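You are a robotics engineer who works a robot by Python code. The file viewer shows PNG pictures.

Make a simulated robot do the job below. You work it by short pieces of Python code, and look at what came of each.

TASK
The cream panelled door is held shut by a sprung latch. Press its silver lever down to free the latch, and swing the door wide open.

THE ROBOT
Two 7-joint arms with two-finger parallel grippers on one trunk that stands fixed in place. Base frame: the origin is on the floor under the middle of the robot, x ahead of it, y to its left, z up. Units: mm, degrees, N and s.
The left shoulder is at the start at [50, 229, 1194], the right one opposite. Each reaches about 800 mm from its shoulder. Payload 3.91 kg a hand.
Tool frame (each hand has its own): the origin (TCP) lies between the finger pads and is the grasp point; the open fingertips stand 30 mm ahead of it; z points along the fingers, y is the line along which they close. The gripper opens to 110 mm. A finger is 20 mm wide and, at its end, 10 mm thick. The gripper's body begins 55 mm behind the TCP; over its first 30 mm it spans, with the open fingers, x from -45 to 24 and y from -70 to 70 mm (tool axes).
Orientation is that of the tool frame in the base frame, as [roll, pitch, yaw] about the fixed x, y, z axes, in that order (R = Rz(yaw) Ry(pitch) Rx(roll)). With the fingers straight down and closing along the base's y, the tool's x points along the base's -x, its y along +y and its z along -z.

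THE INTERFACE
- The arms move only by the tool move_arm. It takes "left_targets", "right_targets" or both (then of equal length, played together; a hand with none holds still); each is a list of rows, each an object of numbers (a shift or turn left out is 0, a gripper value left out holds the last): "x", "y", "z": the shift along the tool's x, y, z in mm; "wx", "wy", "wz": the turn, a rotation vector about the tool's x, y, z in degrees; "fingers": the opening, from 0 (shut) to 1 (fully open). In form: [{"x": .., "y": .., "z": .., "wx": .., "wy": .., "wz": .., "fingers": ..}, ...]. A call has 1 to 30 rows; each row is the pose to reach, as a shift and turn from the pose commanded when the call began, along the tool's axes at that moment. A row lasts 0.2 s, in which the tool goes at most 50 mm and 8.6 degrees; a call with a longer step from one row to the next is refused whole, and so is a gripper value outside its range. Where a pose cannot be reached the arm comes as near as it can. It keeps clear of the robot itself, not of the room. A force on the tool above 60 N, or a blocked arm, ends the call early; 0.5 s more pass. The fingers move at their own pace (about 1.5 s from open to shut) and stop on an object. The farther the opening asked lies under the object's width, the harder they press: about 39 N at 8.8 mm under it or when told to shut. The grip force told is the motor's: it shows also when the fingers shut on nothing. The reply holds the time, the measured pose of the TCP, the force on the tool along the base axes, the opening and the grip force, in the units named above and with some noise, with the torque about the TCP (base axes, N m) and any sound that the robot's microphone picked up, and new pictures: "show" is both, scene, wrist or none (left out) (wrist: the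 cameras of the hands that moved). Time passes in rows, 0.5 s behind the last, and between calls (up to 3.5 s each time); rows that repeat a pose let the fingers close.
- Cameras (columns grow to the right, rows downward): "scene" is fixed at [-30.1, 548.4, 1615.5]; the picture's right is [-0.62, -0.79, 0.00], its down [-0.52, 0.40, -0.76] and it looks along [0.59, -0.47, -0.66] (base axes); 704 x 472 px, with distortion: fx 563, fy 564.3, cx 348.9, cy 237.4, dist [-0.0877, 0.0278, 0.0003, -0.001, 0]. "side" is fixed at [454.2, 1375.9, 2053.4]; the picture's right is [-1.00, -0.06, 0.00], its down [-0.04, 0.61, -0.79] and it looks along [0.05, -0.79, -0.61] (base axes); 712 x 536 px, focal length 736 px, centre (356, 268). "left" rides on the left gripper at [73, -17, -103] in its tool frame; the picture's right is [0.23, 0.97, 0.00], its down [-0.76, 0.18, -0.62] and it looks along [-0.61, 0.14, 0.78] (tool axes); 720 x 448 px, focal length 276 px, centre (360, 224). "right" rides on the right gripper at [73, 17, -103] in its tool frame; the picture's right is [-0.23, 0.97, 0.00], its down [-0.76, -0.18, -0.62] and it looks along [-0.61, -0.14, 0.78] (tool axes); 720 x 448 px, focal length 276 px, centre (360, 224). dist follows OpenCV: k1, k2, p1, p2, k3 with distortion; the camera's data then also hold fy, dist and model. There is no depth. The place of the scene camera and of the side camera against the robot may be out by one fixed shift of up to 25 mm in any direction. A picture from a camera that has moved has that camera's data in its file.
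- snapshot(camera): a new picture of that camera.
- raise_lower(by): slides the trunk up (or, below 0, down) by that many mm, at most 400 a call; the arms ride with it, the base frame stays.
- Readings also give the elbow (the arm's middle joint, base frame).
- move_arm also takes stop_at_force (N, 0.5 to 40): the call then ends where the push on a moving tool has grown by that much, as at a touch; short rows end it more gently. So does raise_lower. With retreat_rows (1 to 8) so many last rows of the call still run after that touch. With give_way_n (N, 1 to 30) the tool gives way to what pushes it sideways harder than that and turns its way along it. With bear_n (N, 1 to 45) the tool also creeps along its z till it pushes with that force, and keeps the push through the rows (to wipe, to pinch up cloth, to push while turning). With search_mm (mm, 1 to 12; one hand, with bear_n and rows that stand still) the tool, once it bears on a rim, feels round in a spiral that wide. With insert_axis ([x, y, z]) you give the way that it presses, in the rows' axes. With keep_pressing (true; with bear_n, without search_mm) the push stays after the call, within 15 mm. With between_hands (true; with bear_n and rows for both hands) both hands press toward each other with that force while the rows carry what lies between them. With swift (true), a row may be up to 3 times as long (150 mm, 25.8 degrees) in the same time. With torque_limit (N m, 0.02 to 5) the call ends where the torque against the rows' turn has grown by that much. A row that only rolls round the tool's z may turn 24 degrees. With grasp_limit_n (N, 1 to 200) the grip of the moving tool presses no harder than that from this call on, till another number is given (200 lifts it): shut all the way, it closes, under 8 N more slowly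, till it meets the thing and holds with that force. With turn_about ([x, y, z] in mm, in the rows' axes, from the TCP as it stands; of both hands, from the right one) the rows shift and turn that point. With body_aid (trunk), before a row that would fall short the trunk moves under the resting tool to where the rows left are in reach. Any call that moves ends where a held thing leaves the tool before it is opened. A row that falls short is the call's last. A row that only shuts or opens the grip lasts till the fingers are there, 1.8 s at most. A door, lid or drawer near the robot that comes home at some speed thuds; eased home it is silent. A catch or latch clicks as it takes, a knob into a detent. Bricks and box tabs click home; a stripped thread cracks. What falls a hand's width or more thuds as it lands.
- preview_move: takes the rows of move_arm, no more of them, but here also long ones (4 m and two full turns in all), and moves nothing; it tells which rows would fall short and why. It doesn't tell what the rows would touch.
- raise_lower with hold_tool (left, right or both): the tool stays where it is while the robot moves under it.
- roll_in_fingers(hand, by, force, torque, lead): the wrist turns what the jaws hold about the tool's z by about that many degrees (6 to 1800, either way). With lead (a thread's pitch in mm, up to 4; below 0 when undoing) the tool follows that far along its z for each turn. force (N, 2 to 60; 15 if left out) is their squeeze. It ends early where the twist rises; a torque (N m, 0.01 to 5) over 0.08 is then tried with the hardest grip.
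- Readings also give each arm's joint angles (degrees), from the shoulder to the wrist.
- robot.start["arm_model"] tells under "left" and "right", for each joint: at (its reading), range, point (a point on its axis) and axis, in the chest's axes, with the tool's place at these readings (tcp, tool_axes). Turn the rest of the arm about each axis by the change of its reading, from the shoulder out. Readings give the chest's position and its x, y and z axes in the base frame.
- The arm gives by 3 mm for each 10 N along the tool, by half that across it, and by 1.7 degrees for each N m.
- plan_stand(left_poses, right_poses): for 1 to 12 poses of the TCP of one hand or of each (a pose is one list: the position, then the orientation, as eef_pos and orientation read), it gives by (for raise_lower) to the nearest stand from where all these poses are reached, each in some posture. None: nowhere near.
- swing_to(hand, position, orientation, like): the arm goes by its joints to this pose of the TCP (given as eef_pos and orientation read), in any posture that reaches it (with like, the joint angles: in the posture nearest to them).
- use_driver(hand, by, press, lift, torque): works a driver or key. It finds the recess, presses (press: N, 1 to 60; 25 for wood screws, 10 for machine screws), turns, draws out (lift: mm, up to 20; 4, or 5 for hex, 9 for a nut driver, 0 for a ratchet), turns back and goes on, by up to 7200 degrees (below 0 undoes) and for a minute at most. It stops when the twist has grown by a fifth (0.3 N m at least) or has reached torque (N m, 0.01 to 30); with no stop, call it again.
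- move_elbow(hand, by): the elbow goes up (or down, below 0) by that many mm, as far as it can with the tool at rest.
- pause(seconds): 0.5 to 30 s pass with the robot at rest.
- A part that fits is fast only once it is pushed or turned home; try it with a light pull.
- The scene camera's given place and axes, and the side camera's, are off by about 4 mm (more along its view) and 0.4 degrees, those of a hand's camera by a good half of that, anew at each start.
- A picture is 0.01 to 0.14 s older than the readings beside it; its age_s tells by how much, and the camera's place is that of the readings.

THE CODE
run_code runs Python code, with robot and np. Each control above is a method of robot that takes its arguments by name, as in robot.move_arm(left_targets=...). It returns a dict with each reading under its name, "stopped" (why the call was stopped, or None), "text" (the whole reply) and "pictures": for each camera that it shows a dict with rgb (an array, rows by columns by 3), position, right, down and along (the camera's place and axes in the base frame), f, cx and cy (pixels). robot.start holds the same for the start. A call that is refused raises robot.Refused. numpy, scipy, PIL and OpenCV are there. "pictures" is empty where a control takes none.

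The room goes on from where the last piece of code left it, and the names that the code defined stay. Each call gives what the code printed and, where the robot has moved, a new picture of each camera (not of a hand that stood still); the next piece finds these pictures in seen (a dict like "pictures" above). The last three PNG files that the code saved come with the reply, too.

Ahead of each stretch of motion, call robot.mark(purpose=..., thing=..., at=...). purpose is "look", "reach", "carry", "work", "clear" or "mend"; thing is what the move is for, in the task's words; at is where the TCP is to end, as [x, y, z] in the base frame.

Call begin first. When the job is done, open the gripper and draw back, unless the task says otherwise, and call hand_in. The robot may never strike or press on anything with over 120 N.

Request:
begin()

```text
The code runs in /workdir/runs/start0.
time: 0.0
left_eef_pos: [417.5, 252.1, 1142.4]
left_orientation: [-180.0, 0.0, -179.8]
left_force: [0.0, -0.1, -0.1]
left_ft_torque: [0.01, -0.02, 0.0]
left_width: 110.1
left_grip_force: 0.1
left_joint angles: [-33.9, 134.1, 43.1, 107.4, 123.9, -80.0, 42.9]
left_elbow: [188.0, 442.8, 1373.3]
right_eef_pos: [498.3, -84.3, 1160.4]
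right_orientation: [-179.9, 0.0, 180.0]
right_force: [0.2, 0.2, 0.0]
right_ft_torque: [0.02, 0.01, -0.04]
right_width: 110.0
right_grip_force: 0.1
right_joint angles: [101.6, 21.1, -78.5, 78.9, -82.0, 107.3, -119.9]
right_elbow: [340.8, -322.9, 1257.2]
trunk travel left (down, up): [-414.0, 89.0]
chest position: [0.8, 0.4, 1193.6]
chest axes: [[1.0, 0.0, 0.0], [0.0, 1.0, 0.0], [0.0, 0.0, 1.0]]
at 0 s; pictures: scene, right, left, side
```

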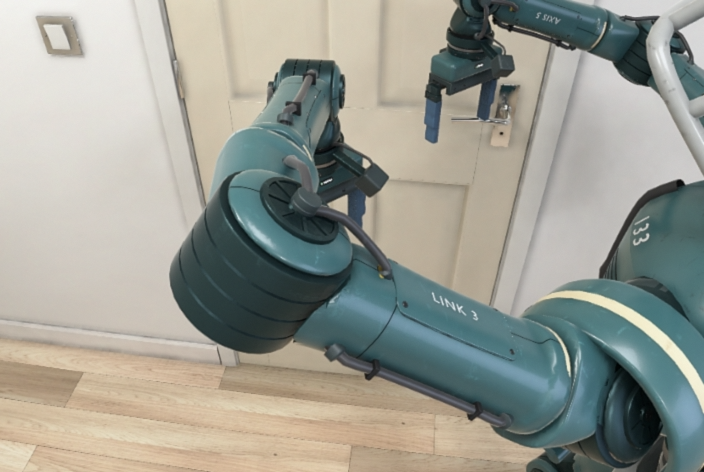

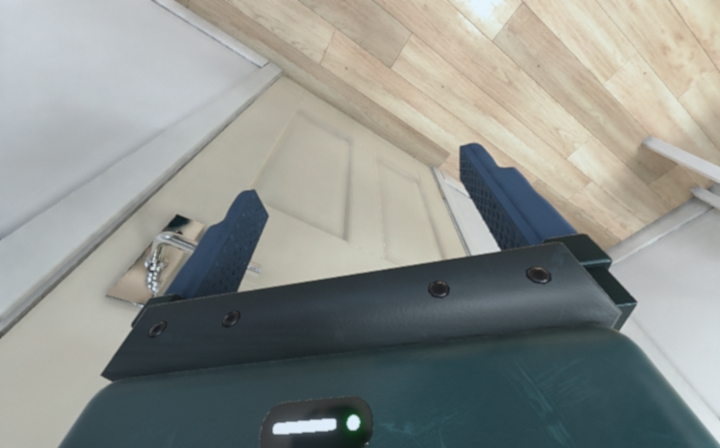

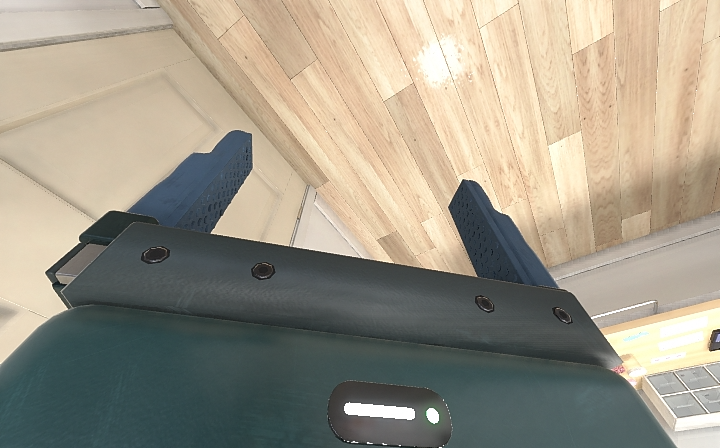

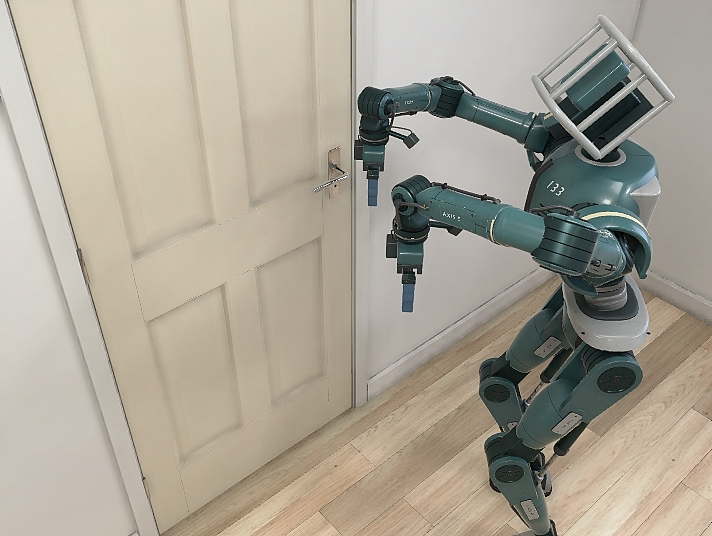

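```python
from PIL import Image
import cv2, json
S=robot.start
print(S.keys())
for k,p in S['pictures'].items():
    print(k,{a:(b if a!='rgb' else b.shape) for a,b in p.items()})
    Image.fromarray(p['rgb']).save(f'{k}0.png')
print(S['arm_model'])
def crop(p,box,scale,name):
    im=Image.fromarray(p['rgb']).crop(box)
    im=im.resize((im.width*scale,im.height*scale),Image.BICUBIC); im.save(name)
P=S['pictures']
crop(P['scene'],(430,60,550,170),8,'a.png')
crop(P['side'],(290,130,390,220),9,'b.png')
crop(P['right'],(90,190,290,330),5,'c.png')
```

```text
dict_keys(['stopped', 'text', 'time', 'left_eef_pos', 'left_orientation', 'left_force', 'left_ft_torque', 'left_width', 'left_grip_force', 'left_joint angles', 'left_elbow', 'right_eef_pos', 'right_orientation', 'right_force', 'right_ft_torque', 'right_width', 'right_grip_force', 'right_joint angles', 'right_elbow', 'trunk travel left (down, up)', 'chest position', 'chest axes', 'pictures', 'arm_model'])
scene {'position': array([ -30.1,  548.4, 1615.5]), 'right': array([-0.6168, -0.7871,  0.    ]), 'down': array([-0.5155,  0.404 , -0.7557]), 'along': array([ 0.5948, -0.4661, -0.655 ]), 'f': 563.0, 'cx': 348.9, 'cy': 237.4, 'fy': 564.3, 'dist': array([-0.0877,  0.0278,  0.0003, -0.001 ,  0.    ]), 'model': 'radial', 'age_s': 0.068, 'rgb': (472, 704, 3)}
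right {'position': array([ 425.2,  -67. , 1262. ]), 'right': array([ 2.279e-01,  9.737e-01, -2.000e-04]), 'down': array([ 0.7613, -0.1781,  0.6235]), 'along': array([ 0.6071, -0.1423, -0.7818]), 'f': 275.6, 'cx': 360.0, 'cy': 224.0, 'age_s': 0.032, 'rgb': (448, 720, 3)}
left {'position': array([ 345.3,  236.4, 1244.5]), 'right': array([-2.298e-01,  9.733e-01,  7.000e-04]), 'down': array([0.761 , 0.1793, 0.6236]), 'along': array([ 0.6067,  0.1439, -0.7818]), 'f': 275.6, 'cx': 360.0, 'cy': 224.0, 'age_s': 0.045, 'rgb': (448, 720, 3)}
side {'position': array([ 454.2, 1375.9, 2053.4]), 'right': array([-0.9982, -0.0605,  0.    ]), 'down': array([-0.0371,  0.612 , -0.79  ]), 'along': array([ 0.0478, -0.7885, -0.6131]), 'f': 736.3, 'cx': 356.0, 'cy': 268.0, 'age_s': 0.058, 'rgb': (536, 712, 3)}
{'left': {'at': [-33.93, 134.06, 43.13, 107.43, 123.95, -80.03, 42.85], 'range': [[-66.0, 170.0], [-23.0, 147.0], [-147.0, 147.0], [2.0, 144.0], [-164.0, 164.0], [-115.0, 115.0], [-172.0, 172.0]], 'point': [[50.0, 164.6, 0.0], [50.0, 229.0, 0.0], [86.1, 295.8, 53.7], [187.9, 442.2, 178.9], [270.0, 388.9, 173.3], [417.5, 252.4, 138.1], [417.6, 252.4, 83.1]], 'axis': [[0.0, -1.0, 0.0], [0.8297, 0.0, -0.5582], [-0.3882, -0.7186, -0.577], [0.2746, 0.5075, -0.8167], [-0.723, 0.6689, 0.1726], [-0.6792, -0.734, -0.0006], [-0.0008, -0.0001, 1.0]], 'slides': [False, False, False, False, False, False, False], 'tcp': [417.7, 252.5, -51.9], 'tool_axes': [[-1.0, -0.0013, -0.0008], [-0.0013, 1.0, 0.0001], [0.0008, 0.0001, -1.0]]}, 'right': {'at': [101.64, 21.1, -78.54, 78.89, -81.97, 107.3, -119.9], 'range': [[-66.0, 170.0], [-23.0, 147.0], [-147.0, 147.0], [2.0, 144.0], [-164.0, 164.0], [-115.0, 115.0], [-172.0, 172.0]], 'point': [[50.0, -164.6, 0.0], [50.0, -229.0, 0.0], [135.0, -262.5, 17.5], [339.4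, -322.3, 63.7], [401.8, -253.4, 94.9], [498.9, -84.6, 155.5], [498.9, -84.6, 100.5]], 'axis': [[0.0, -1.0, 0.0], [0.2018, 0.0, -0.9794], [0.9138, -0.36, 0.1882], [-0.2678, -0.1854, 0.9455], [0.4759, 0.8278, 0.2971], [-0.8669, 0.4984, -0.0001], [-0.0001, -0.0003, -1.0]], 'slides': [False, False, False, False, False, False, False], 'tcp': [498.9, -84.6, -34.5], 'tool_axes': [[-1.0, -0.0001, 0.0001], [-0.0001, 1.0, -0.0003], [-0.0001, -0.0003, -1.0]]}}
at 0 s; pictures: a.png, b.png, c.png
```

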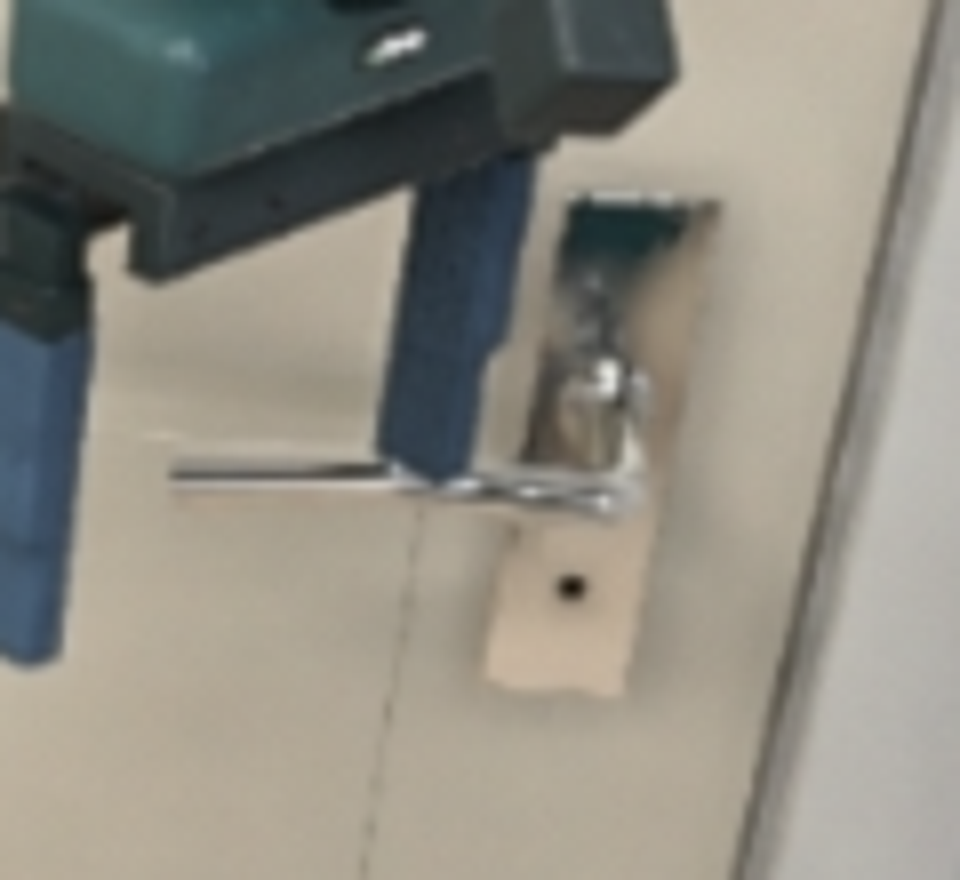

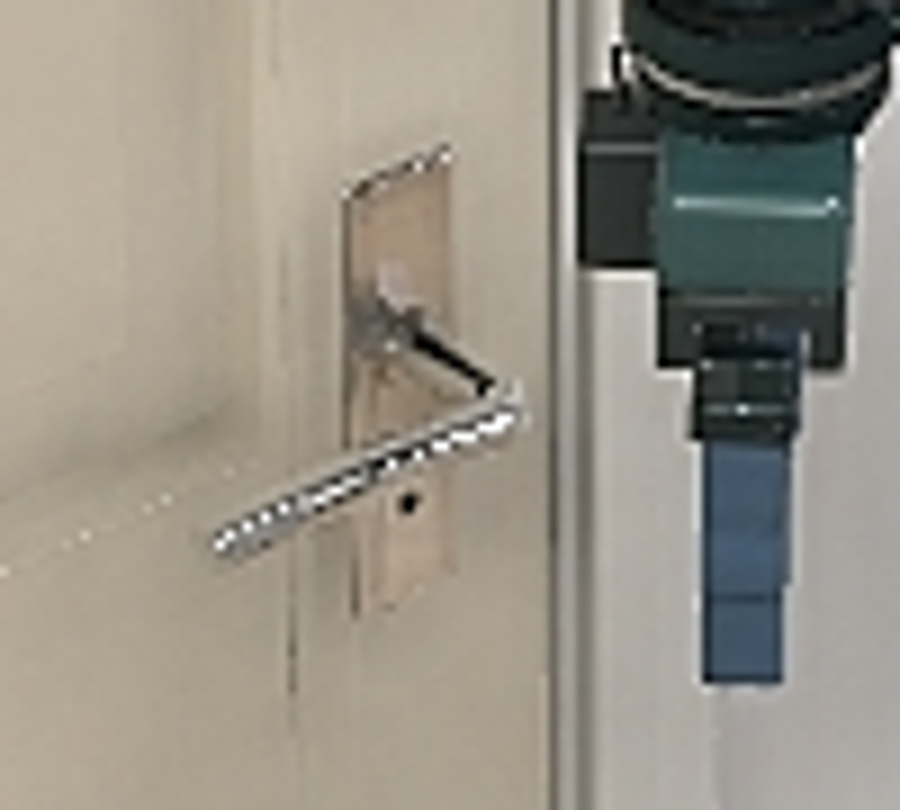

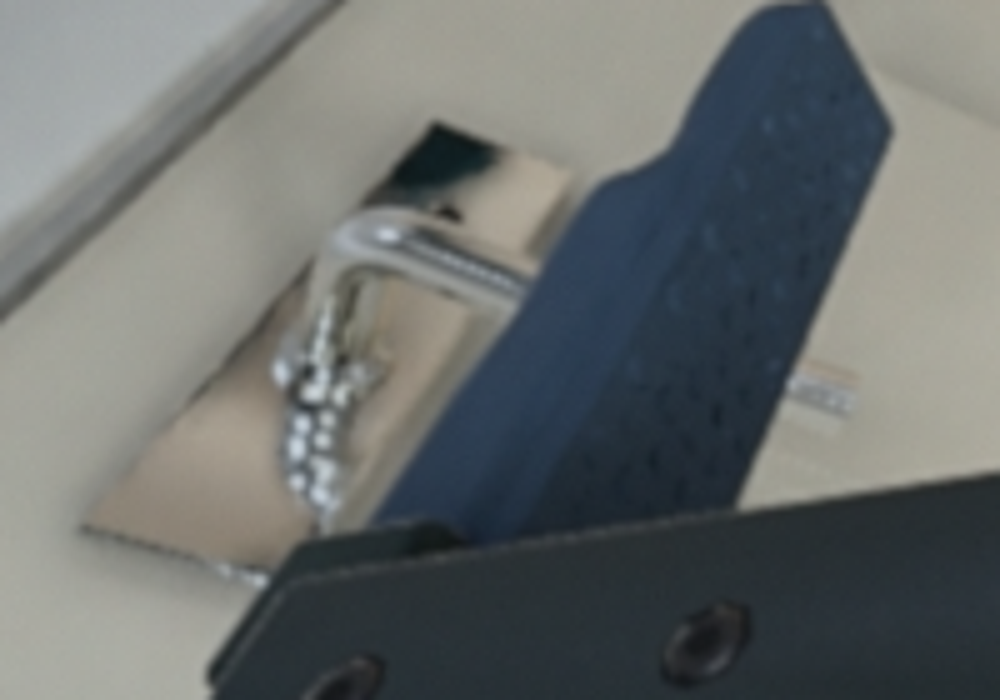

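```python
from scipy.spatial.transform import Rotation as Rot
from scipy.optimize import least_squares
def ray(p,uv):
    u,v=uv
    if 'dist' in p:
        K=np.array([[p['f'],0,p['cx']],[0,p['fy'],p['cy']],[0,0,1]])
        x,y=cv2.undistortPoints(np.array([[[u,v]]],float),K,np.array(p['dist']))[0,0]
    else:
        x=(u-p['cx'])/p['f']; y=(v-p['cy'])/p['f']
    d=p['along']+x*p['right']+y*p['down']
    return np.array(p['position'],float),d/np.linalg.norm(d)
def proj(p,X):
    d=np.array(X,float)-p['position']
    z=d@p['along']; x=d@p['right']/z; y=d@p['down']/z
    if 'dist' in p:
        k1,k2,p1,p2,k3=p['dist']; r2=x*x+y*y
        s=1+k1*r2+k2*r2*r2+k3*r2**3
        x,y=x*s+2*p1*x*y+p2*(r2+2*x*x), y*s+p1*(r2+2*y*y)+2*p2*x*y
        return np.array([p['cx']+p['f']*x,p['cy']+p['fy']*y])
    return np.array([p['cx']+p['f']*x,p['cy']+p['f']*y])
def tri(obs):
    A=np.zeros((3,3));b=np.zeros(3)
    rs=[ray(p,uv) for p,uv in obs]
    for o,d in rs:
        M=np.eye(3)-np.outer(d,d);A+=M;b+=M@o
    X=np.linalg.solve(A,b)
    return X,[round(float(np.linalg.norm(np.cross(X-o,d))),1) for o,d in rs]
def onz(p,uv,z=0):
    o,d=ray(p,uv); return o+d*(z-o[2])/d[2]
np.set_printoptions(precision=1,suppress=True)
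sc=lambda x,y:(430+x/8-.5,60+y/8-.5)
sd=lambda x,y:(290+x/9-.5,130+y/9-.5)
rt=lambda x,y:(90+x/5-.5,190+y/5-.5)
pts={'tip':(sc(172,480),sd(215,548),rt(858,400)),
'elbow':(sc(620,497),sd(508,408),rt(365,243)),
'root':(sc(602,385),sd(388,318),rt(322,380)),
'key':(sc(571,587),sd(408,503),rt(447,210)),
'plateTR':(sc(720,202),sd(450,148),rt(82,528)),
'plateBR':(sc(625,697),sd(456,573),rt(437,122)),
'plateBL':(sc(485,685),sd(362,618),rt(575,170)),
}
for k,(a,b,c) in pts.items():
    print(k,tri([(P['scene'],a),(P['side'],b)]),tri([(P['scene'],a),(P['side'],b),(P['right'],c)]),tri([(P['side'],b),(P['right'],c)]))
print('floor side',onz(P['side'],(160,533)),onz(P['side'],(353,407)))
print('floor right',onz(P['right'],(283,74)),onz(P['right'],(432,167)))
print('floor left',onz(P['left'],(174,27)),onz(P['left'],(309,186)))
print('floor scene',onz(P['scene'],(240,364)))
crop(P['side'],(0,0,360,536),2,'a.png')
crop(P['scene'],(130,0,330,200),5,'b.png')
crop(P['side'],(50,220,200,536),3,'c.png')
```

```text
tip (array([ 666.5, -270.5, 1028.8]), [1.9, 1.9]) (array([ 659.6, -257.3, 1031.1]), [7.8, 6.1, 11.7]) (array([ 661. , -256.2, 1026.7]), [8.4, 8.4])
elbow (array([ 586.7, -356.6, 1029.2]), [2.9, 2.9]) (array([ 581.8, -343.6, 1031.3]), [8.4, 4.4, 10.5]) (array([ 582.5, -341.2, 1027.9]), [6.8, 6.8])
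root (array([ 626.3, -396.8, 1034. ]), [1.3, 1.3]) (array([ 622. , -387.4, 1032.2]), [7.7, 6.1, 13.2]) (array([ 623. , -388.5, 1026.8]), [9.5, 9.5])
key (array([ 621. , -392.1,  973.1]), [3.1, 3.1]) (array([ 614.1, -376.6,  976.5]), [9.1, 5.8, 12.1]) (array([ 615.4, -376.4,  970.8]), [8.3, 8.3])
plateTR (array([ 607. , -405.1, 1090.9]), [3.4, 3.4]) (array([ 606.2, -401.8, 1085.4]), [9.8, 3.1, 12.9]) (array([ 606.8, -402.3, 1079.5]), [8.0, 8.0])
plateBR (array([ 607.9, -409.6,  937.2]), [3.2, 3.2]) (array([ 601.1, -390.7,  943.7]), [9.1, 5.2, 10.4]) (array([ 601.7, -385.1,  942.4]), [6.8, 6.8])
plateBL (array([ 635.2, -380.1,  938.3]), [3.5, 3.5]) (array([ 627.2, -361. ,  945. ]), [9.7, 6.0, 11.3]) (array([ 628.6, -358.1,  941. ]), [7.6, 7.6])
floor side [1141.   112.6    0. ] [ 575.1 -436.3    0. ]
floor right [ 570.5 -424.3    0. ] [1130.7  139.3    0. ]
floor left [ 566.  -413.3   -0. ] [1125.8  149.     0. ]
floor scene [1140.7  114.9    0. ]
at 0 s; pictures: a.png, b.png, c.png
```

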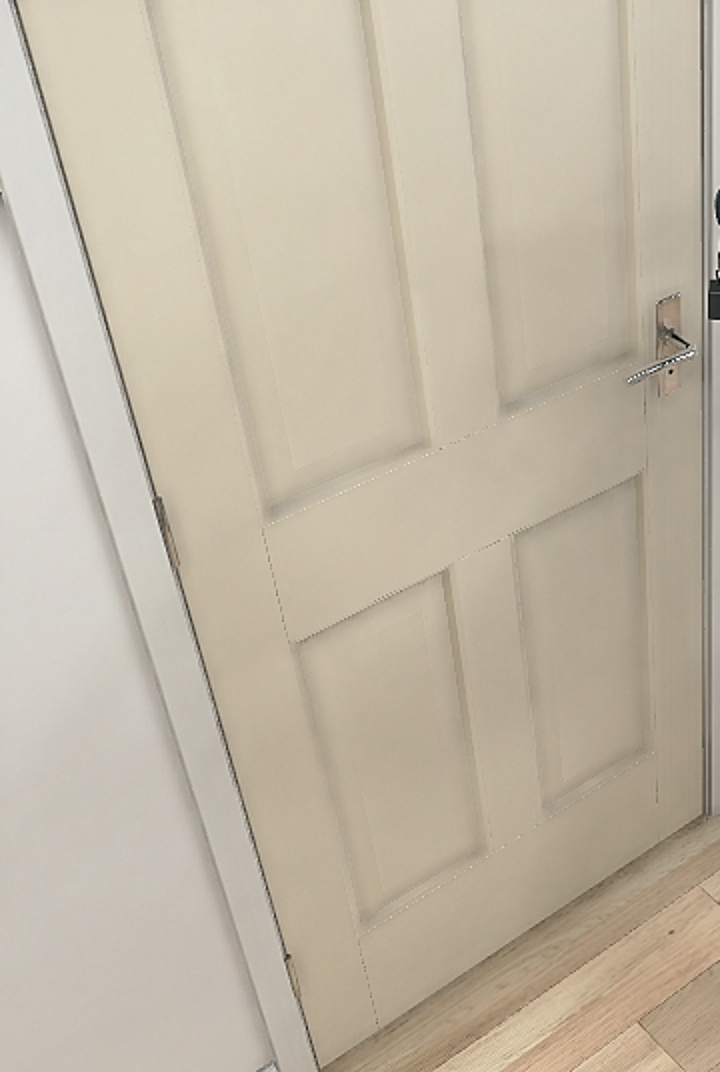

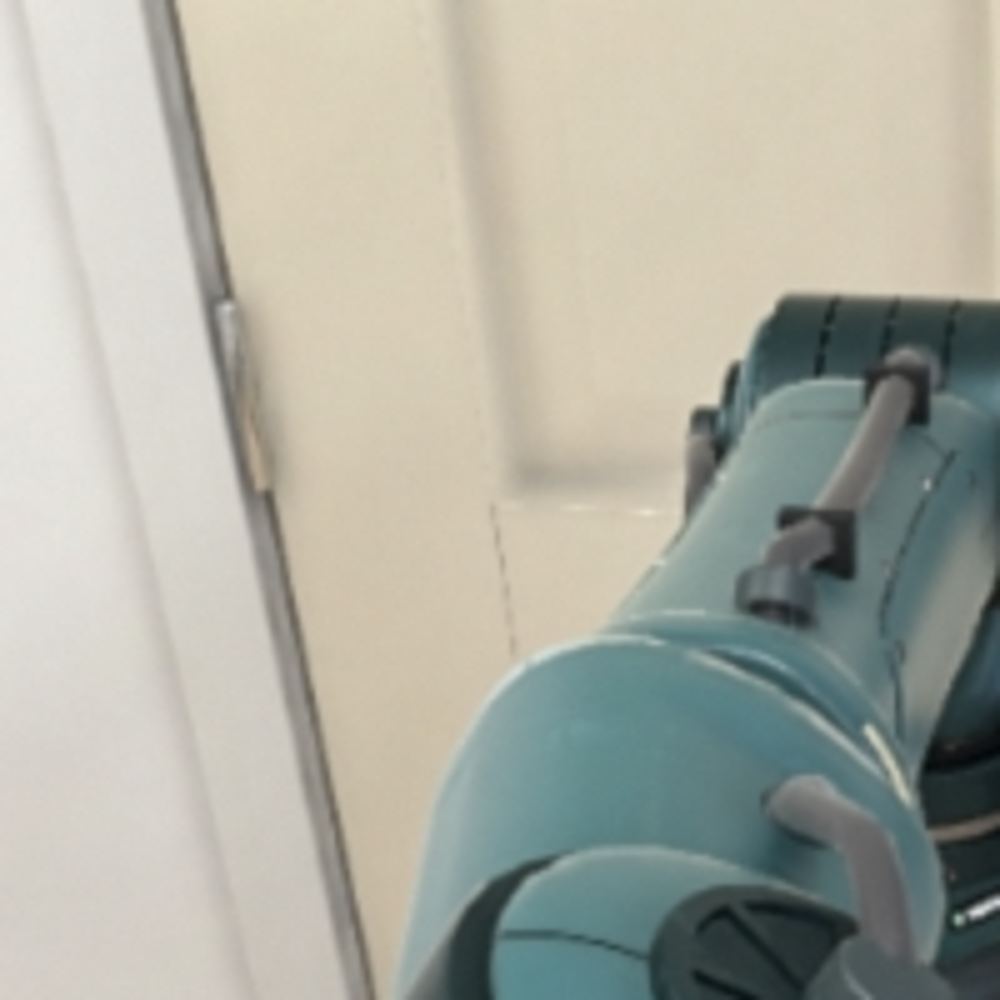

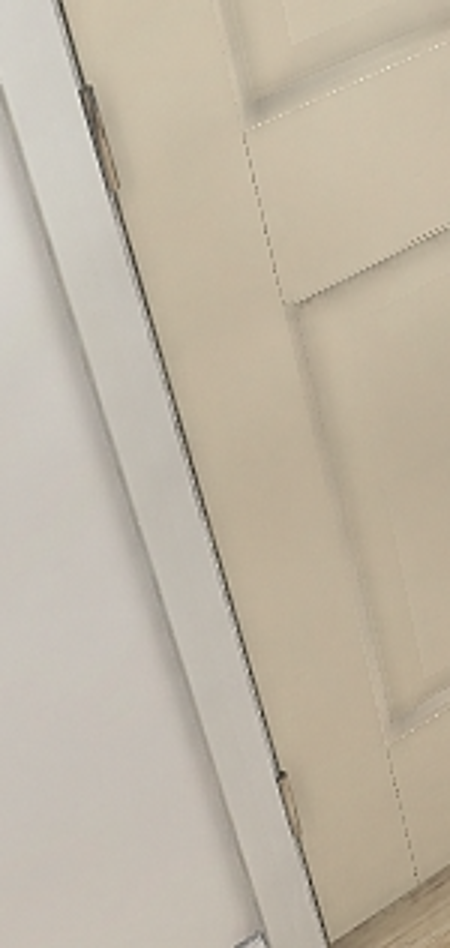

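```python
h1=tri([(P['scene'],(130+226/5-.5,302/5-.5)),(P['side'],(50+86/3-.5,220+87/3-.5))]);print(h1)
h2=tri([(P['scene'],(130+263/5-.5,488/5-.5)),(P['side'],(50+115/3-.5,220+190/3-.5))]);print(h2)
print('panel corner',tri([(P['scene'],(130+493/5-.5,506/5-.5)),(P['side'],(50+244/3-.5,220+131/3-.5))]))
def pose(r,h):
    return np.array(r[h+'_eef_pos'],float),Rot.from_euler('xyz',r[h+'_orientation'],degrees=True).as_matrix()
for h in ['left','right']:
    p,R=pose(S,h)
    for y in (65,-55):
      for x in (-10,10):
        X=p+R@np.array([x,y,30]); print(h,x,y,X,proj(P['scene'],X),proj(P['side'],X))
print(sc(28,662),sc(378,450),sc(440,485),sd(703,683),sd(783,683))
for uv in [(548,268),(718,212),(318,192),(372,250)]: print('left floor',uv,onz(P['left'],uv))
for uv in [(612,246),(695,197),(645,143),(695,190),(175,0)]: print('right floor',uv,onz(P['right'],uv))
for uv in [(640,288),(711,322),(555,280),(368,402)]: print('side floor',uv,onz(P['side'],uv))
crop(P['left'],(480,180,720,448),4,'a.png')
crop(P['right'],(520,80,720,330),4,'b.png')
crop(P['side'],(340,60,700,340),3,'c.png')
```

```text
(array([1134.9,  124.4, 1108.4]), [2.3, 2.3])
(array([1134.5,  125.7, 1016.3]), [4.5, 4.5])
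panel corner (array([1061.2,   45.6, 1012.1]), [2.8, 2.8])
left -10 65 [ 427.3  317.1 1112.4] [269.6 277.9] [403.5 318.3]
left 10 65 [ 407.3  317.1 1112.4] [278.2 286.9] [413.9 318.7]
left -10 -55 [ 427.7  197.1 1112.4] [344.6 239.1] [403.8 279.2]
left 10 -55 [ 407.7  197.1 1112.4] [353.8 246.8] [413.6 279.6]
right -10 65 [ 508.3  -19.4 1130.3] [420.2 150.1] [369.4 212.1]
right 10 65 [ 488.3  -19.4 1130.3] [428.9 155.4] [378.2 212.4]
right -10 -55 [ 508.3 -139.4 1130.5] [470.8 127.1] [371.7 184.4]
right 10 -55 [ 488.3 -139.4 1130.5] [479.5 131.8] [380.1 184.6]
(433.0, 142.25) (476.75, 115.75) (484.5, 120.125) (367.6111111111111, 205.38888888888889) (376.5, 205.38888888888889)
left floor (548, 268) [1388.4 1763.3    0. ]
left floor (718, 212) [ 768.9 2393.2    0. ]
left floor (318, 192) [1151.4  199.6    0. ]
left floor (372, 250) [1496.1  586.2    0. ]
right floor (612, 246) [1935.5 1197.7    0. ]
right floor (695, 197) [1636.9 1517.7    0. ]
right floor (645, 143) [1234.5 1131.8    0. ]
right floor (695, 190) [1586.2 1495.1    0. ]
right floor (175, 0) [ 263.9 -704.8    0. ]
side floor (640, 288) [ -640.3 -1197.4     0. ]
side floor (711, 322) [-880.6 -988.9    0. ]
side floor (555, 280) [ -276.  -1231.6     0. ]
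side floor (368, 402) [ 521.4 -463.8    0. ]
at 0 s; pictures: a.png, b.png, c.png
```

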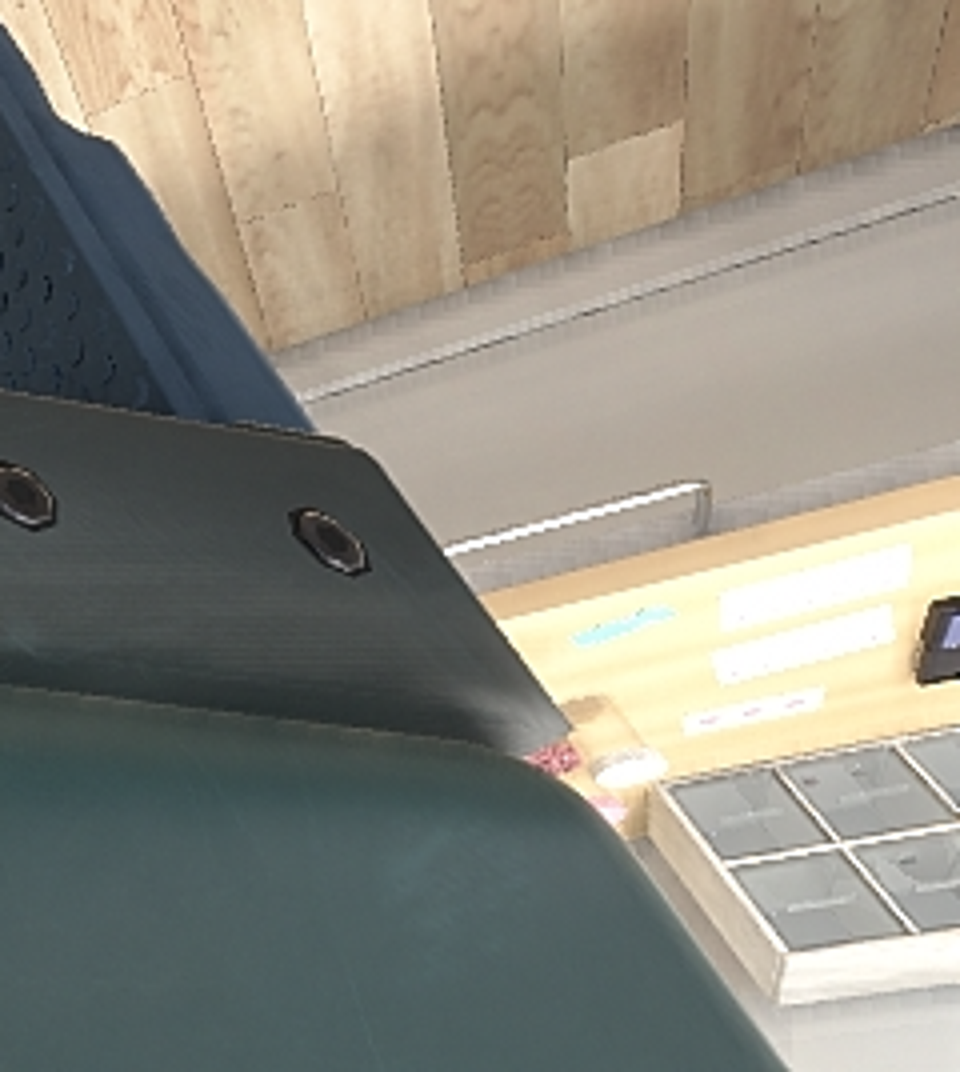

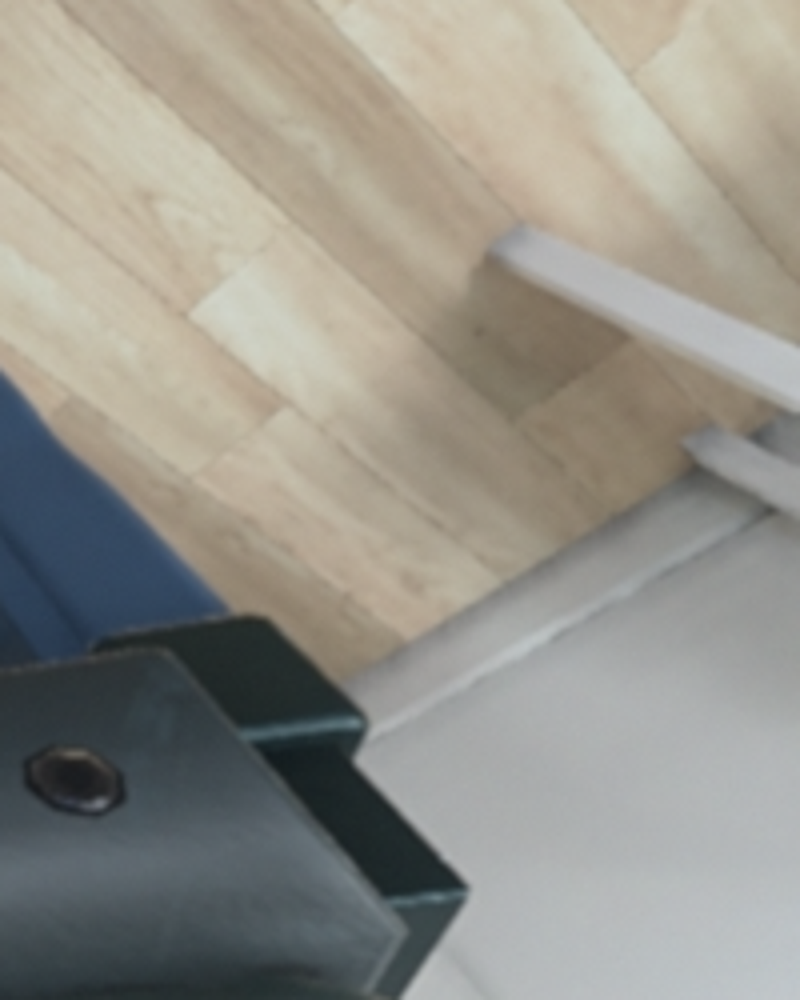

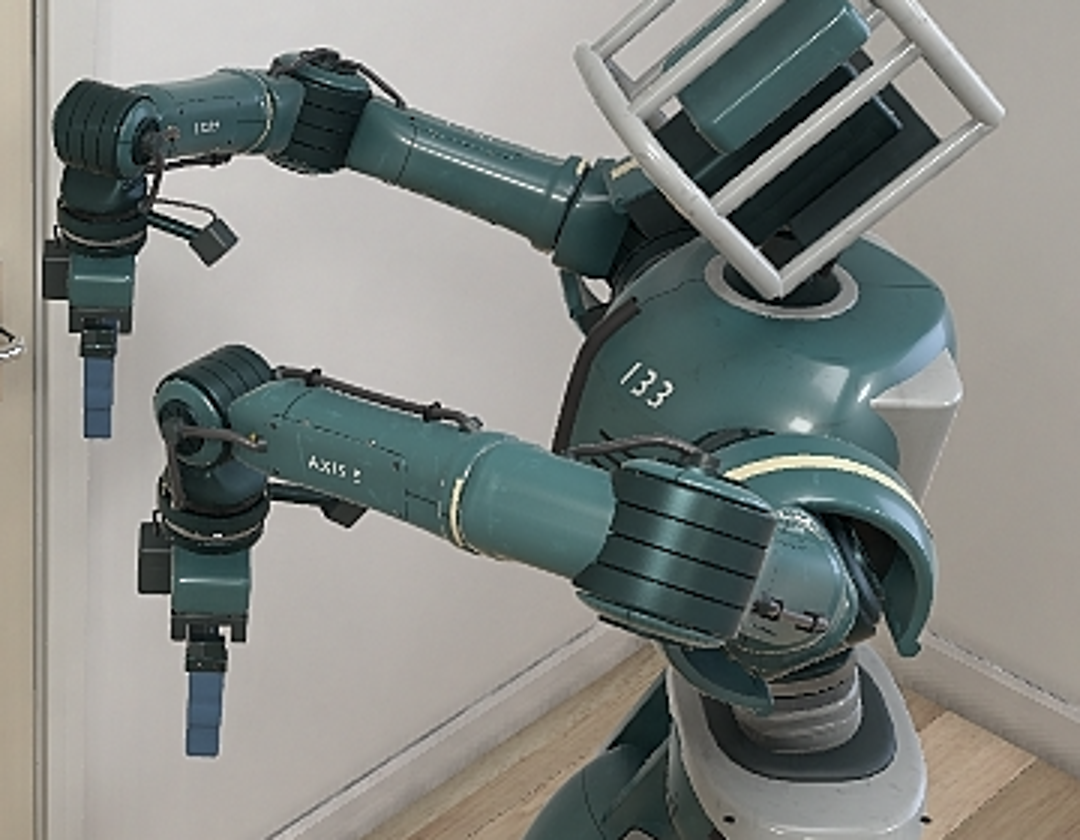

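```python
obs={k:{'scene':a,'side':b,'right':c} for k,(a,b,c) in pts.items()}
obs['h1']={'scene':(130+226/5-.5,302/5-.5),'side':(50+86/3-.5,220+87/3-.5)}
obs['h2']={'scene':(130+263/5-.5,488/5-.5),'side':(50+115/3-.5,220+190/3-.5)}
obs['pc']={'scene':(130+493/5-.5,506/5-.5),'side':(50+244/3-.5,220+131/3-.5)}
obs['fe']={'side':(353,407),'right':(283,74),'left':(174,27)}
obs['fh']={'side':(160,533),'right':(432,167),'left':(309,186),'scene':(240,364)}
known=[('side',[508.3,-19.4,1130.3],sd(703,683)),('side',[488.3,-19.4,1130.3],sd(783,683)),
('side',[427.3,317.1,1112.4],(340+185/3-.5,60+754/3-.5)),('side',[407.3,317.1,1112.4],(340+218/3-.5,60+755/3-.5)),
('scene',[488.3,-19.4,1130.3],sc(28,664)),('scene',[508.3,-139.4,1130.5],sc(378,450)),('scene',[488.3,-139.4,1130.5],sc(440,485))]
cams=['scene','side','right','left']; names=list(obs)
def adj(p,dp,dr):
    q=dict(p);Rm=Rot.from_rotvec(np.radians(dr)).as_matrix()
    q['position']=p['position']+dp
    for k in('right','down','along'):q[k]=Rm@p[k]
    return q
def unpack(x):
    sh=x[:3];C={}
    for i,c in enumerate(cams):
        C[c]=adj(P[c],x[3+6*i:6+6*i]+(sh if i<2 else 0),x[6+6*i:9+6*i])
    return C,x[27:].reshape(-1,3)
def res(x):
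    C,X=unpack(x);r=list(x[:3]/15)
    for i in range(4):
        r+=list(x[3+6*i:6+6*i]/(3 if i<2 else 1.5))+list(x[6+6*i:9+6*i]/(.3 if i<2 else .15))
    for n,Xi in zip(names,X):
        for c,uv in obs[n].items(): r+=list((proj(C[c],Xi)-uv)/(2 if n[0]=='f' else .7))
        if n[0]=='f': r.append((Xi[2]-8)/6)
    for c,Xk,uv in known: r+=list((proj(C[c],Xk)-uv)/.6)
    return np.array(r)
x0=np.concatenate([np.zeros(27)]+[tri([(P[c],uv) for c,uv in obs[n].items()])[0] for n in names])
sol=least_squares(res,x0);C,X=unpack(sol.x);xcal=sol.x
print(sol.cost,sol.x[:27])
W=dict(zip(names,X))
for n in names:print(n,W[n])
def ony(p,uv,y):
    o,d=ray(p,uv); return o+d*(y-o[1])/d[1]
print('knee front',ony(C['side'],(485,450),110),'head',ony(C['side'],(533,78),100),'chest',ony(C['side'],(526,205),0))

AM=S['arm_model']
def fk(h,q,chest=None):
    m=AM[h];chest=np.array(S['chest position'] if chest is None else chest,float)
    Rm=np.eye(3);t=np.zeros(3);ps=[];ax=[]
    for i in range(7):
        a=np.array(m['axis'][i]);a/=np.linalg.norm(a);p=np.array(m['point'][i])
        ps.append(Rm@p+t+chest);ax.append(Rm@a)
        th=np.radians(q[i]-m['at'][i]);K=np.array([[0,-a[2],a[1]],[a[2],0,-a[0]],[-a[1],a[0],0]])
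        Ri=np.eye(3)+np.sin(th)*K+(1-np.cos(th))*K@K
        t=Rm@(p-Ri@p)+t;Rm=Rm@Ri
    return Rm@np.array(m['tcp'])+t+chest,Rm@np.array(m['tool_axes']).T,np.array(ps),np.array(ax)
for h in('left','right'):
    print(h);
    for v in fk(h,np.zeros(7)):print(np.round(v,2))
```

```text
12.467483526222379 [ -3.4   4.9 -15.9   0.1   1.1  -1.1   0.1   0.1   0.3  -0.2  -0.9   0.5
   0.    0.1   0.    0.4   0.7   0.1   0.    0.    0.    0.1  -0.3   0.1
  -0.1  -0.   -0. ]
tip [ 660.3 -253.9 1017.1]
elbow [ 582.9 -342.7 1017. ]
root [ 620.2 -381.2 1020.4]
key [ 614.5 -375.5  961.3]
plateTR [ 601.8 -388.  1078. ]
plateBR [ 603.1 -391.5  926.9]
plateBL [ 628.7 -360.4  928.8]
h1 [1125.9  137.8 1094.9]
h2 [1125.   139.4 1003.7]
pc [1052.4   59.7  999.5]
fe [ 568.  -415.2    6.8]
fh [1122.7  137.5    9. ]
knee front [181.7 110.  453.5] head [ 207.2  100.  1493.1] chest [ 160.2    0.  1157.7]
left
[ 50.8 229.5 393.6]
[[-1. -0.  0.]
 [-0.  1.  0.]
 [-0.  0. -1.]]
[[  50.8  165.  1193.6]
 [  50.8  229.4 1193.6]
 [  50.8  229.4 1100.6]
 [  70.8  229.5  883.6]
 [  50.7  229.4  787.7]
 [  50.8  229.4  583.6]
 [  50.8  229.4  528.6]]
[[ 0. -1.  0.]
 [ 1.  0. -0.]
 [ 0. -0.  1.]
 [ 0. -1. -0.]
 [-0. -0.  1.]
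 [ 0. -1. -0.]
 [-0. -0.  1.]]
right
[  50.8 -228.6  393.6]
[[-1. -0. -0.]
 [-0.  1. -0.]
 [ 0. -0. -1.]]
[[  50.8 -164.2 1193.6]
 [  50.8 -228.6 1193.6]
 [  50.8 -228.6 1100.6]
 [  70.8 -228.7  883.6]
 [  50.9 -228.7  787.6]
 [  50.8 -228.6  583.6]
 [  50.8 -228.6  528.6]]
[[ 0. -1.  0.]
 [-1.  0. -0.]
 [-0.  0. -1.]
 [-0. -1.  0.]
 [-0. -0. -1.]
 [ 0. -1.  0.]
 [-0. -0. -1.]]
at 0 s; pictures: none, as the robot has not moved
```

```python
H=np.array([1125.5,138.5,0]);A0=45.0;UP=np.array([0,0,1.])
def frame(th):
    a=np.radians(A0-th);u=np.array([-np.cos(a),-np.sin(a),0]);n=np.array([-np.sin(a),np.cos(a),0]);return u,n
def D(th,uu,nn,z):
    u,n=frame(th);return H+uu*u+nn*n+z*UP
def toD(th,X):
    u,n=frame(th);d=np.array(X)-H;return np.stack([d@u,d@n,d@UP],-1)
for k in W:print(k,toD(0,W[k]))
def rv(axis,deg):return Rot.from_rotvec(np.radians(deg)*np.array(axis,float)/np.linalg.norm(axis)).as_matrix()
US,NL,ZL=724.,47.,1018.
def grasp(th,al,psi,phi,side,r=78,back=0):
    u,n=frame(th)
    w=np.cos(np.radians(phi))*n+np.sin(np.radians(phi))*UP
    z=-(np.cos(np.radians(psi))*w+np.sin(np.radians(psi))*u)
    x=side*(np.cos(np.radians(psi))*u-np.sin(np.radians(psi))*w)
    R=np.stack([x,np.cross(z,x),z],1)
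    Q=rv(np.cross(-u,-UP),al)
    c=D(th,US,NL,ZL)
    R=Q@R
    return c+Q@(-r*u)-back*R[:,2],R
def ik(h,q,p,R,chest=None,it=30):
    q=np.array(q,float);lim=np.array(AM[h]['range'])
    for _ in range(it):
        t,Rt,ps,ax=fk(h,q,chest)
        e=np.concatenate([(p-t)/300,Rot.from_matrix(R@Rt.T).as_rotvec()])
        if np.linalg.norm(e)<3e-4:break
        J=np.concatenate([np.cross(ax,t-ps).T/300,ax.T])
        free=np.ones(7)
        for _ in range(3):
            Jf=J*free
            dq=np.degrees(Jf.T@np.linalg.solve(Jf@Jf.T+1e-4*np.eye(6),e))
            bad=((q+dq<lim[:,0]+1)&(dq<0))|((q+dq>lim[:,1]-1)&(dq>0))
            if not bad.any():break
            free[bad]=0
        q=q+dq*min(1,10/max(1e-6,np.abs(dq).max()))
    return q,np.linalg.norm(e)
def spheres(h,q,chest=None,w=20):
    t,R,ps,ax=fk(h,q,chest);sp=[]
    for s in np.linspace(.3,1,6):sp.append(('upper',ps[1]+s*(ps[3]-ps[1]),55))
    sp.append(('elbow',ps[3],72))
    for s in np.linspace(0,1,10):sp.append(('fore',ps[4]+s*(ps[5]-ps[4]),48))
    for z in(-190,-160,-130):sp.append(('wrist',t+R@[0,0,z],48))
    for x in(-45,24):
        for y in(-70,0,70):
            for z in(-55,-100):sp.append(('body',t+R@[x,y*(.45 if x<0 else 1),z],0))
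    for y in(-70,70):sp.append(('body',t+R@[-24,y,-55],0))
    sp.append(('cam',t+R@[80,17 if h=='right' else -17,-112],25))
    return sp
def boxd(p,lo,hi):
    d=np.maximum(np.maximum(np.array(lo)-p,p-np.array(hi)),0);return np.linalg.norm(d,axis=-1)
def clear(h,q,th,chest=None):
    sp=spheres(h,q,chest);X=np.array([s[1] for s in sp]);r=np.array([s[2] for s in sp])
    d=toD(th,X);d0=toD(0,X)
    o={}
    o['door']=boxd(d,[0,-50,0],[787,-5,2100])-r
    o['lev']=np.minimum(boxd(d,[603,-10,1008],[733,56,1028]),boxd(d,[603,-120,1008],[733,-45,1028]))-r
    o['wall']=boxd(d0,[787,-150,0],[3000,15,2500])-r
    return {k:(int(v.min()),sp[v.argmin()][0]) for k,v in o.items()}
def interp(a,b,N,ease=False):
    out=[];w=Rot.from_matrix(b[1]@a[1].T).as_rotvec()
    for i in range(1,N+1):
        s=i/N
        if ease:s=s*s*(3-2*s)
        out.append((a[0]+s*(b[0]-a[0]),Rot.from_rotvec(s*w).as_matrix()@a[1]))
    return out
def sim(h,q,path,chest=None):
    qs=[];es=[]
    for p,R in path:
        q,e=ik(h,q,p,R,chest);qs.append(q);es.append(e)
    return qs,max(es)
for side in(1,-1):
  for psi,phi in((35,0),(35,25)):
    print('side',side,psi,phi)
    q=S['right_joint angles'];cur=pose(S,'right')
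    for nm,th,g in [('pre',0,grasp(0,0,psi,phi,side,back=90)),('g',0,grasp(0,0,psi,phi,side)),('press',0,grasp(0,42,psi,phi,side)),('p4',4,grasp(4,42,psi,phi,side)),('p10',10,grasp(10,0,psi,phi,side)),('p15',15,grasp(15,0,psi,phi,side)),('p20',20,grasp(20,0,psi,phi,side)),('p25',25,grasp(25,0,psi,phi,side))]:
        qs,e=sim('right',q,interp(cur,g,15));q=qs[-1];cur=g
        print(nm,q.round(),round(e,3),fk('right',q)[2][3].round(),clear('right',q,th))
```

```text
tip [ 606.4   51.4 1017.1]
elbow [ 724.    43.4 1017. ]
root [ 724.8  -10.2 1020.4]
key [724.8  -2.1 961.3]
plateTR [ 742.6   -2.  1078. ]
plateBR [744.2  -5.4 926.9]
plateBL [704.1  -1.5 928.8]
h1 [   0.2   -0.8 1094.9]
h2 [  -0.3    1.  1003.7]
pc [107.4  -4.1 999.5]
fe [785.8   2.7   6.8]
fh [2.7 1.3 9. ]
side 1 35 0
pre [ 105.   45. -118.  117. -157.   81. -164.] 0.473 [ 278. -435. 1246.] {'door': (148, 'body'), 'lev': (127, 'body'), 'wall': (107, 'elbow')}
g [ 105.   46. -118.   99. -157.   58. -172.] 0.472 [ 274. -438. 1245.] {'door': (58, 'body'), 'lev': (41, 'body'), 'wall': (60, 'cam')}
press [ 105.   55. -118.  110. -157.   62. -208.] 0.425 [ 238. -473. 1235.] {'door': (78, 'cam'), 'lev': (55, 'body'), 'wall': (58, 'cam')}
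p4 [  94.   40. -118.  101. -157.   75. -197.] 0.346 [ 300. -413. 1202.] {'door': (70, 'cam'), 'lev': (21, 'body'), 'wall': (106, 'elbow')}
p10 [ 100.   24. -118.  106. -157.  100. -151.] 0.33 [ 339. -338. 1233.] {'door': (74, 'elbow'), 'lev': (67, 'body'), 'wall': (132, 'elbow')}
p15 [ 102.    9. -139.  106. -159.  107. -128.] 0.324 [ 356. -263. 1243.] {'door': (18, 'elbow'), 'lev': (22, 'body'), 'wall': (173, 'elbow')}
p20 [ 100.   -2. -135.  100. -148.  114. -127.] 0.0 [ 358. -205. 1235.] {'door': (-15, 'elbow'), 'lev': (22, 'body'), 'wall': (212, 'elbow')}
p25 [ 102.  -16. -137.   91. -131.  114. -123.] 0.0 [ 341. -129. 1243.] {'door': (-24, 'elbow'), 'lev': (22, 'body'), 'wall': (281, 'elbow')}
side 1 35 25
pre [  98.   62. -106.  119. -155.   62. -168.] 0.152 [ 214. -492. 1211.] {'door': (103, 'body'), 'lev': (100, 'body'), 'wall': (96, 'body')}
g [  98.   54. -106.  104. -155.   54. -170.] 0.224 [ 246. -469. 1215.] {'door': (51, 'body'), 'lev': (58, 'body'), 'wall': (61, 'cam')}
press [ 109.   31. -142.   94. -139.   58. -174.] 0.239 [ 314. -377. 1266.] {'door': (64, 'body'), 'lev': (21, 'body'), 'wall': (74, 'cam')}
p4 [ 113.   24. -145.   96. -127.   61. -173.] 0.087 [ 322. -342. 1293.] {'door': (50, 'body'), 'lev': (18, 'body'), 'wall': (113, 'cam')}
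p10 [ 110.   27. -136.  112. -158.   79. -126.] 0.0 [ 321. -359. 1275.] {'door': (50, 'body'), 'lev': (19, 'body'), 'wall': (130, 'elbow')}
p15 [ 107.   18. -130.  111. -149.   91. -124.] 0.0 [ 341. -312. 1267.] {'door': (35, 'fore'), 'lev': (19, 'body'), 'wall': (149, 'elbow')}
p20 [ 103.    9. -125.  107. -141.  101. -121.] 0.0 [ 354. -259. 1253.] {'door': (0, 'fore'), 'lev': (19, 'body'), 'wall': (177, 'elbow')}
p25 [ 100.   -2. -120.   98. -135.  109. -121.] 0.0 [ 357. -202. 1236.] {'door': (-22, 'fore'), 'lev': (19, 'body'), 'wall': (215, 'elbow')}
side -1 35 0
pre [  69.   66.  -75.  114. -157.   52.  -34.] 0.578 [ 188. -503. 1147.] {'door': (83, 'body'), 'lev': (63, 'body'), 'wall': (73, 'body')}
g [  69.   57.  -75.   96. -157.   42.  -34.] 0.574 [ 225. -478. 1132.] {'door': (19, 'body'), 'lev': (1, 'body'), 'wall': (47, 'body')}
press [  69.   58.  -75.   94. -157.   42.  -34.] 0.539 [ 223. -480. 1133.] {'door': (5, 'body'), 'lev': (11, 'body'), 'wall': (32, 'body')}
p4 [  69.   59.  -75.   99. -157.   42.  -34.] 0.607 [ 216. -485. 1136.] {'door': (0, 'body'), 'lev': (2, 'body'), 'wall': (47, 'body')}
p10 [  69.   58.  -75.  103. -157.   42.  -34.] 0.724 [ 222. -481. 1134.] {'door': (-30, 'wrist'), 'lev': (0, 'body'), 'wall': (86, 'body')}
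p15 [  69.   58.  -75.  107. -157.   42.  -34.] 0.868 [ 222. -481. 1134.] {'door': (-48, 'wrist'), 'lev': (0, 'body'), 'wall': (106, 'body')}
p20 [  78.   54.  -85.  106. -157.   42.  -14.] 1.011 [ 245. -468. 1155.] {'door': (-38, 'fore'), 'lev': (0, 'body'), 'wall': (106, 'elbow')}
p25 [  78.   50.  -85.  105. -157.   42.  -13.] 1.133 [ 262. -453. 1151.] {'door': (-25, 'cam'), 'lev': (0, 'body'), 'wall': (105, 'elbow')}
side -1 35 25
pre [  69.   64.  -74.  120. -157.   63.   -2.] 0.144 [ 194. -500. 1144.] {'door': (99, 'body'), 'lev': (88, 'body'), 'wall': (88, 'body')}
g [  69.   53.  -74.   98. -157.   53.   -8.] 0.15 [ 240. -466. 1127.] {'door': (30, 'body'), 'lev': (10, 'body'), 'wall': (70, 'body')}
press [  85.   44. -102.   91. -147.   72.  -24.] 0.132 [ 288. -428. 1167.] {'door': (50, 'body'), 'lev': (8, 'body'), 'wall': (84, 'body')}
p4 [  84.   40. -101.   96. -147.   82.  -16.] 0.0 [ 298. -414. 1164.] {'door': (50, 'body'), 'lev': (8, 'body'), 'wall': (107, 'elbow')}
p10 [ 102.   33. -126.  112. -162.   82.   45.] 0.0 [ 316. -385. 1237.] {'door': (50, 'body'), 'lev': (8, 'body'), 'wall': (115, 'elbow')}
p15 [  99.   24. -121.  111. -156.   95.   48.] 0.0 [ 340. -337. 1228.] {'door': (33, 'fore'), 'lev': (8, 'body'), 'wall': (132, 'elbow')}
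p20 [  95.   13. -116.  107. -150.  106.   51.] 0.0 [ 356. -281. 1214.] {'door': (-4, 'fore'), 'lev': (8, 'body'), 'wall': (160, 'elbow')}
p25 [  93.    2. -113.   98. -144.  114.   53.] 0.0 [ 361. -219. 1202.] {'door': (-30, 'fore'), 'lev': (8, 'body'), 'wall': (200, 'elbow')}
at 0 s; pictures: none, as the robot has not moved
```

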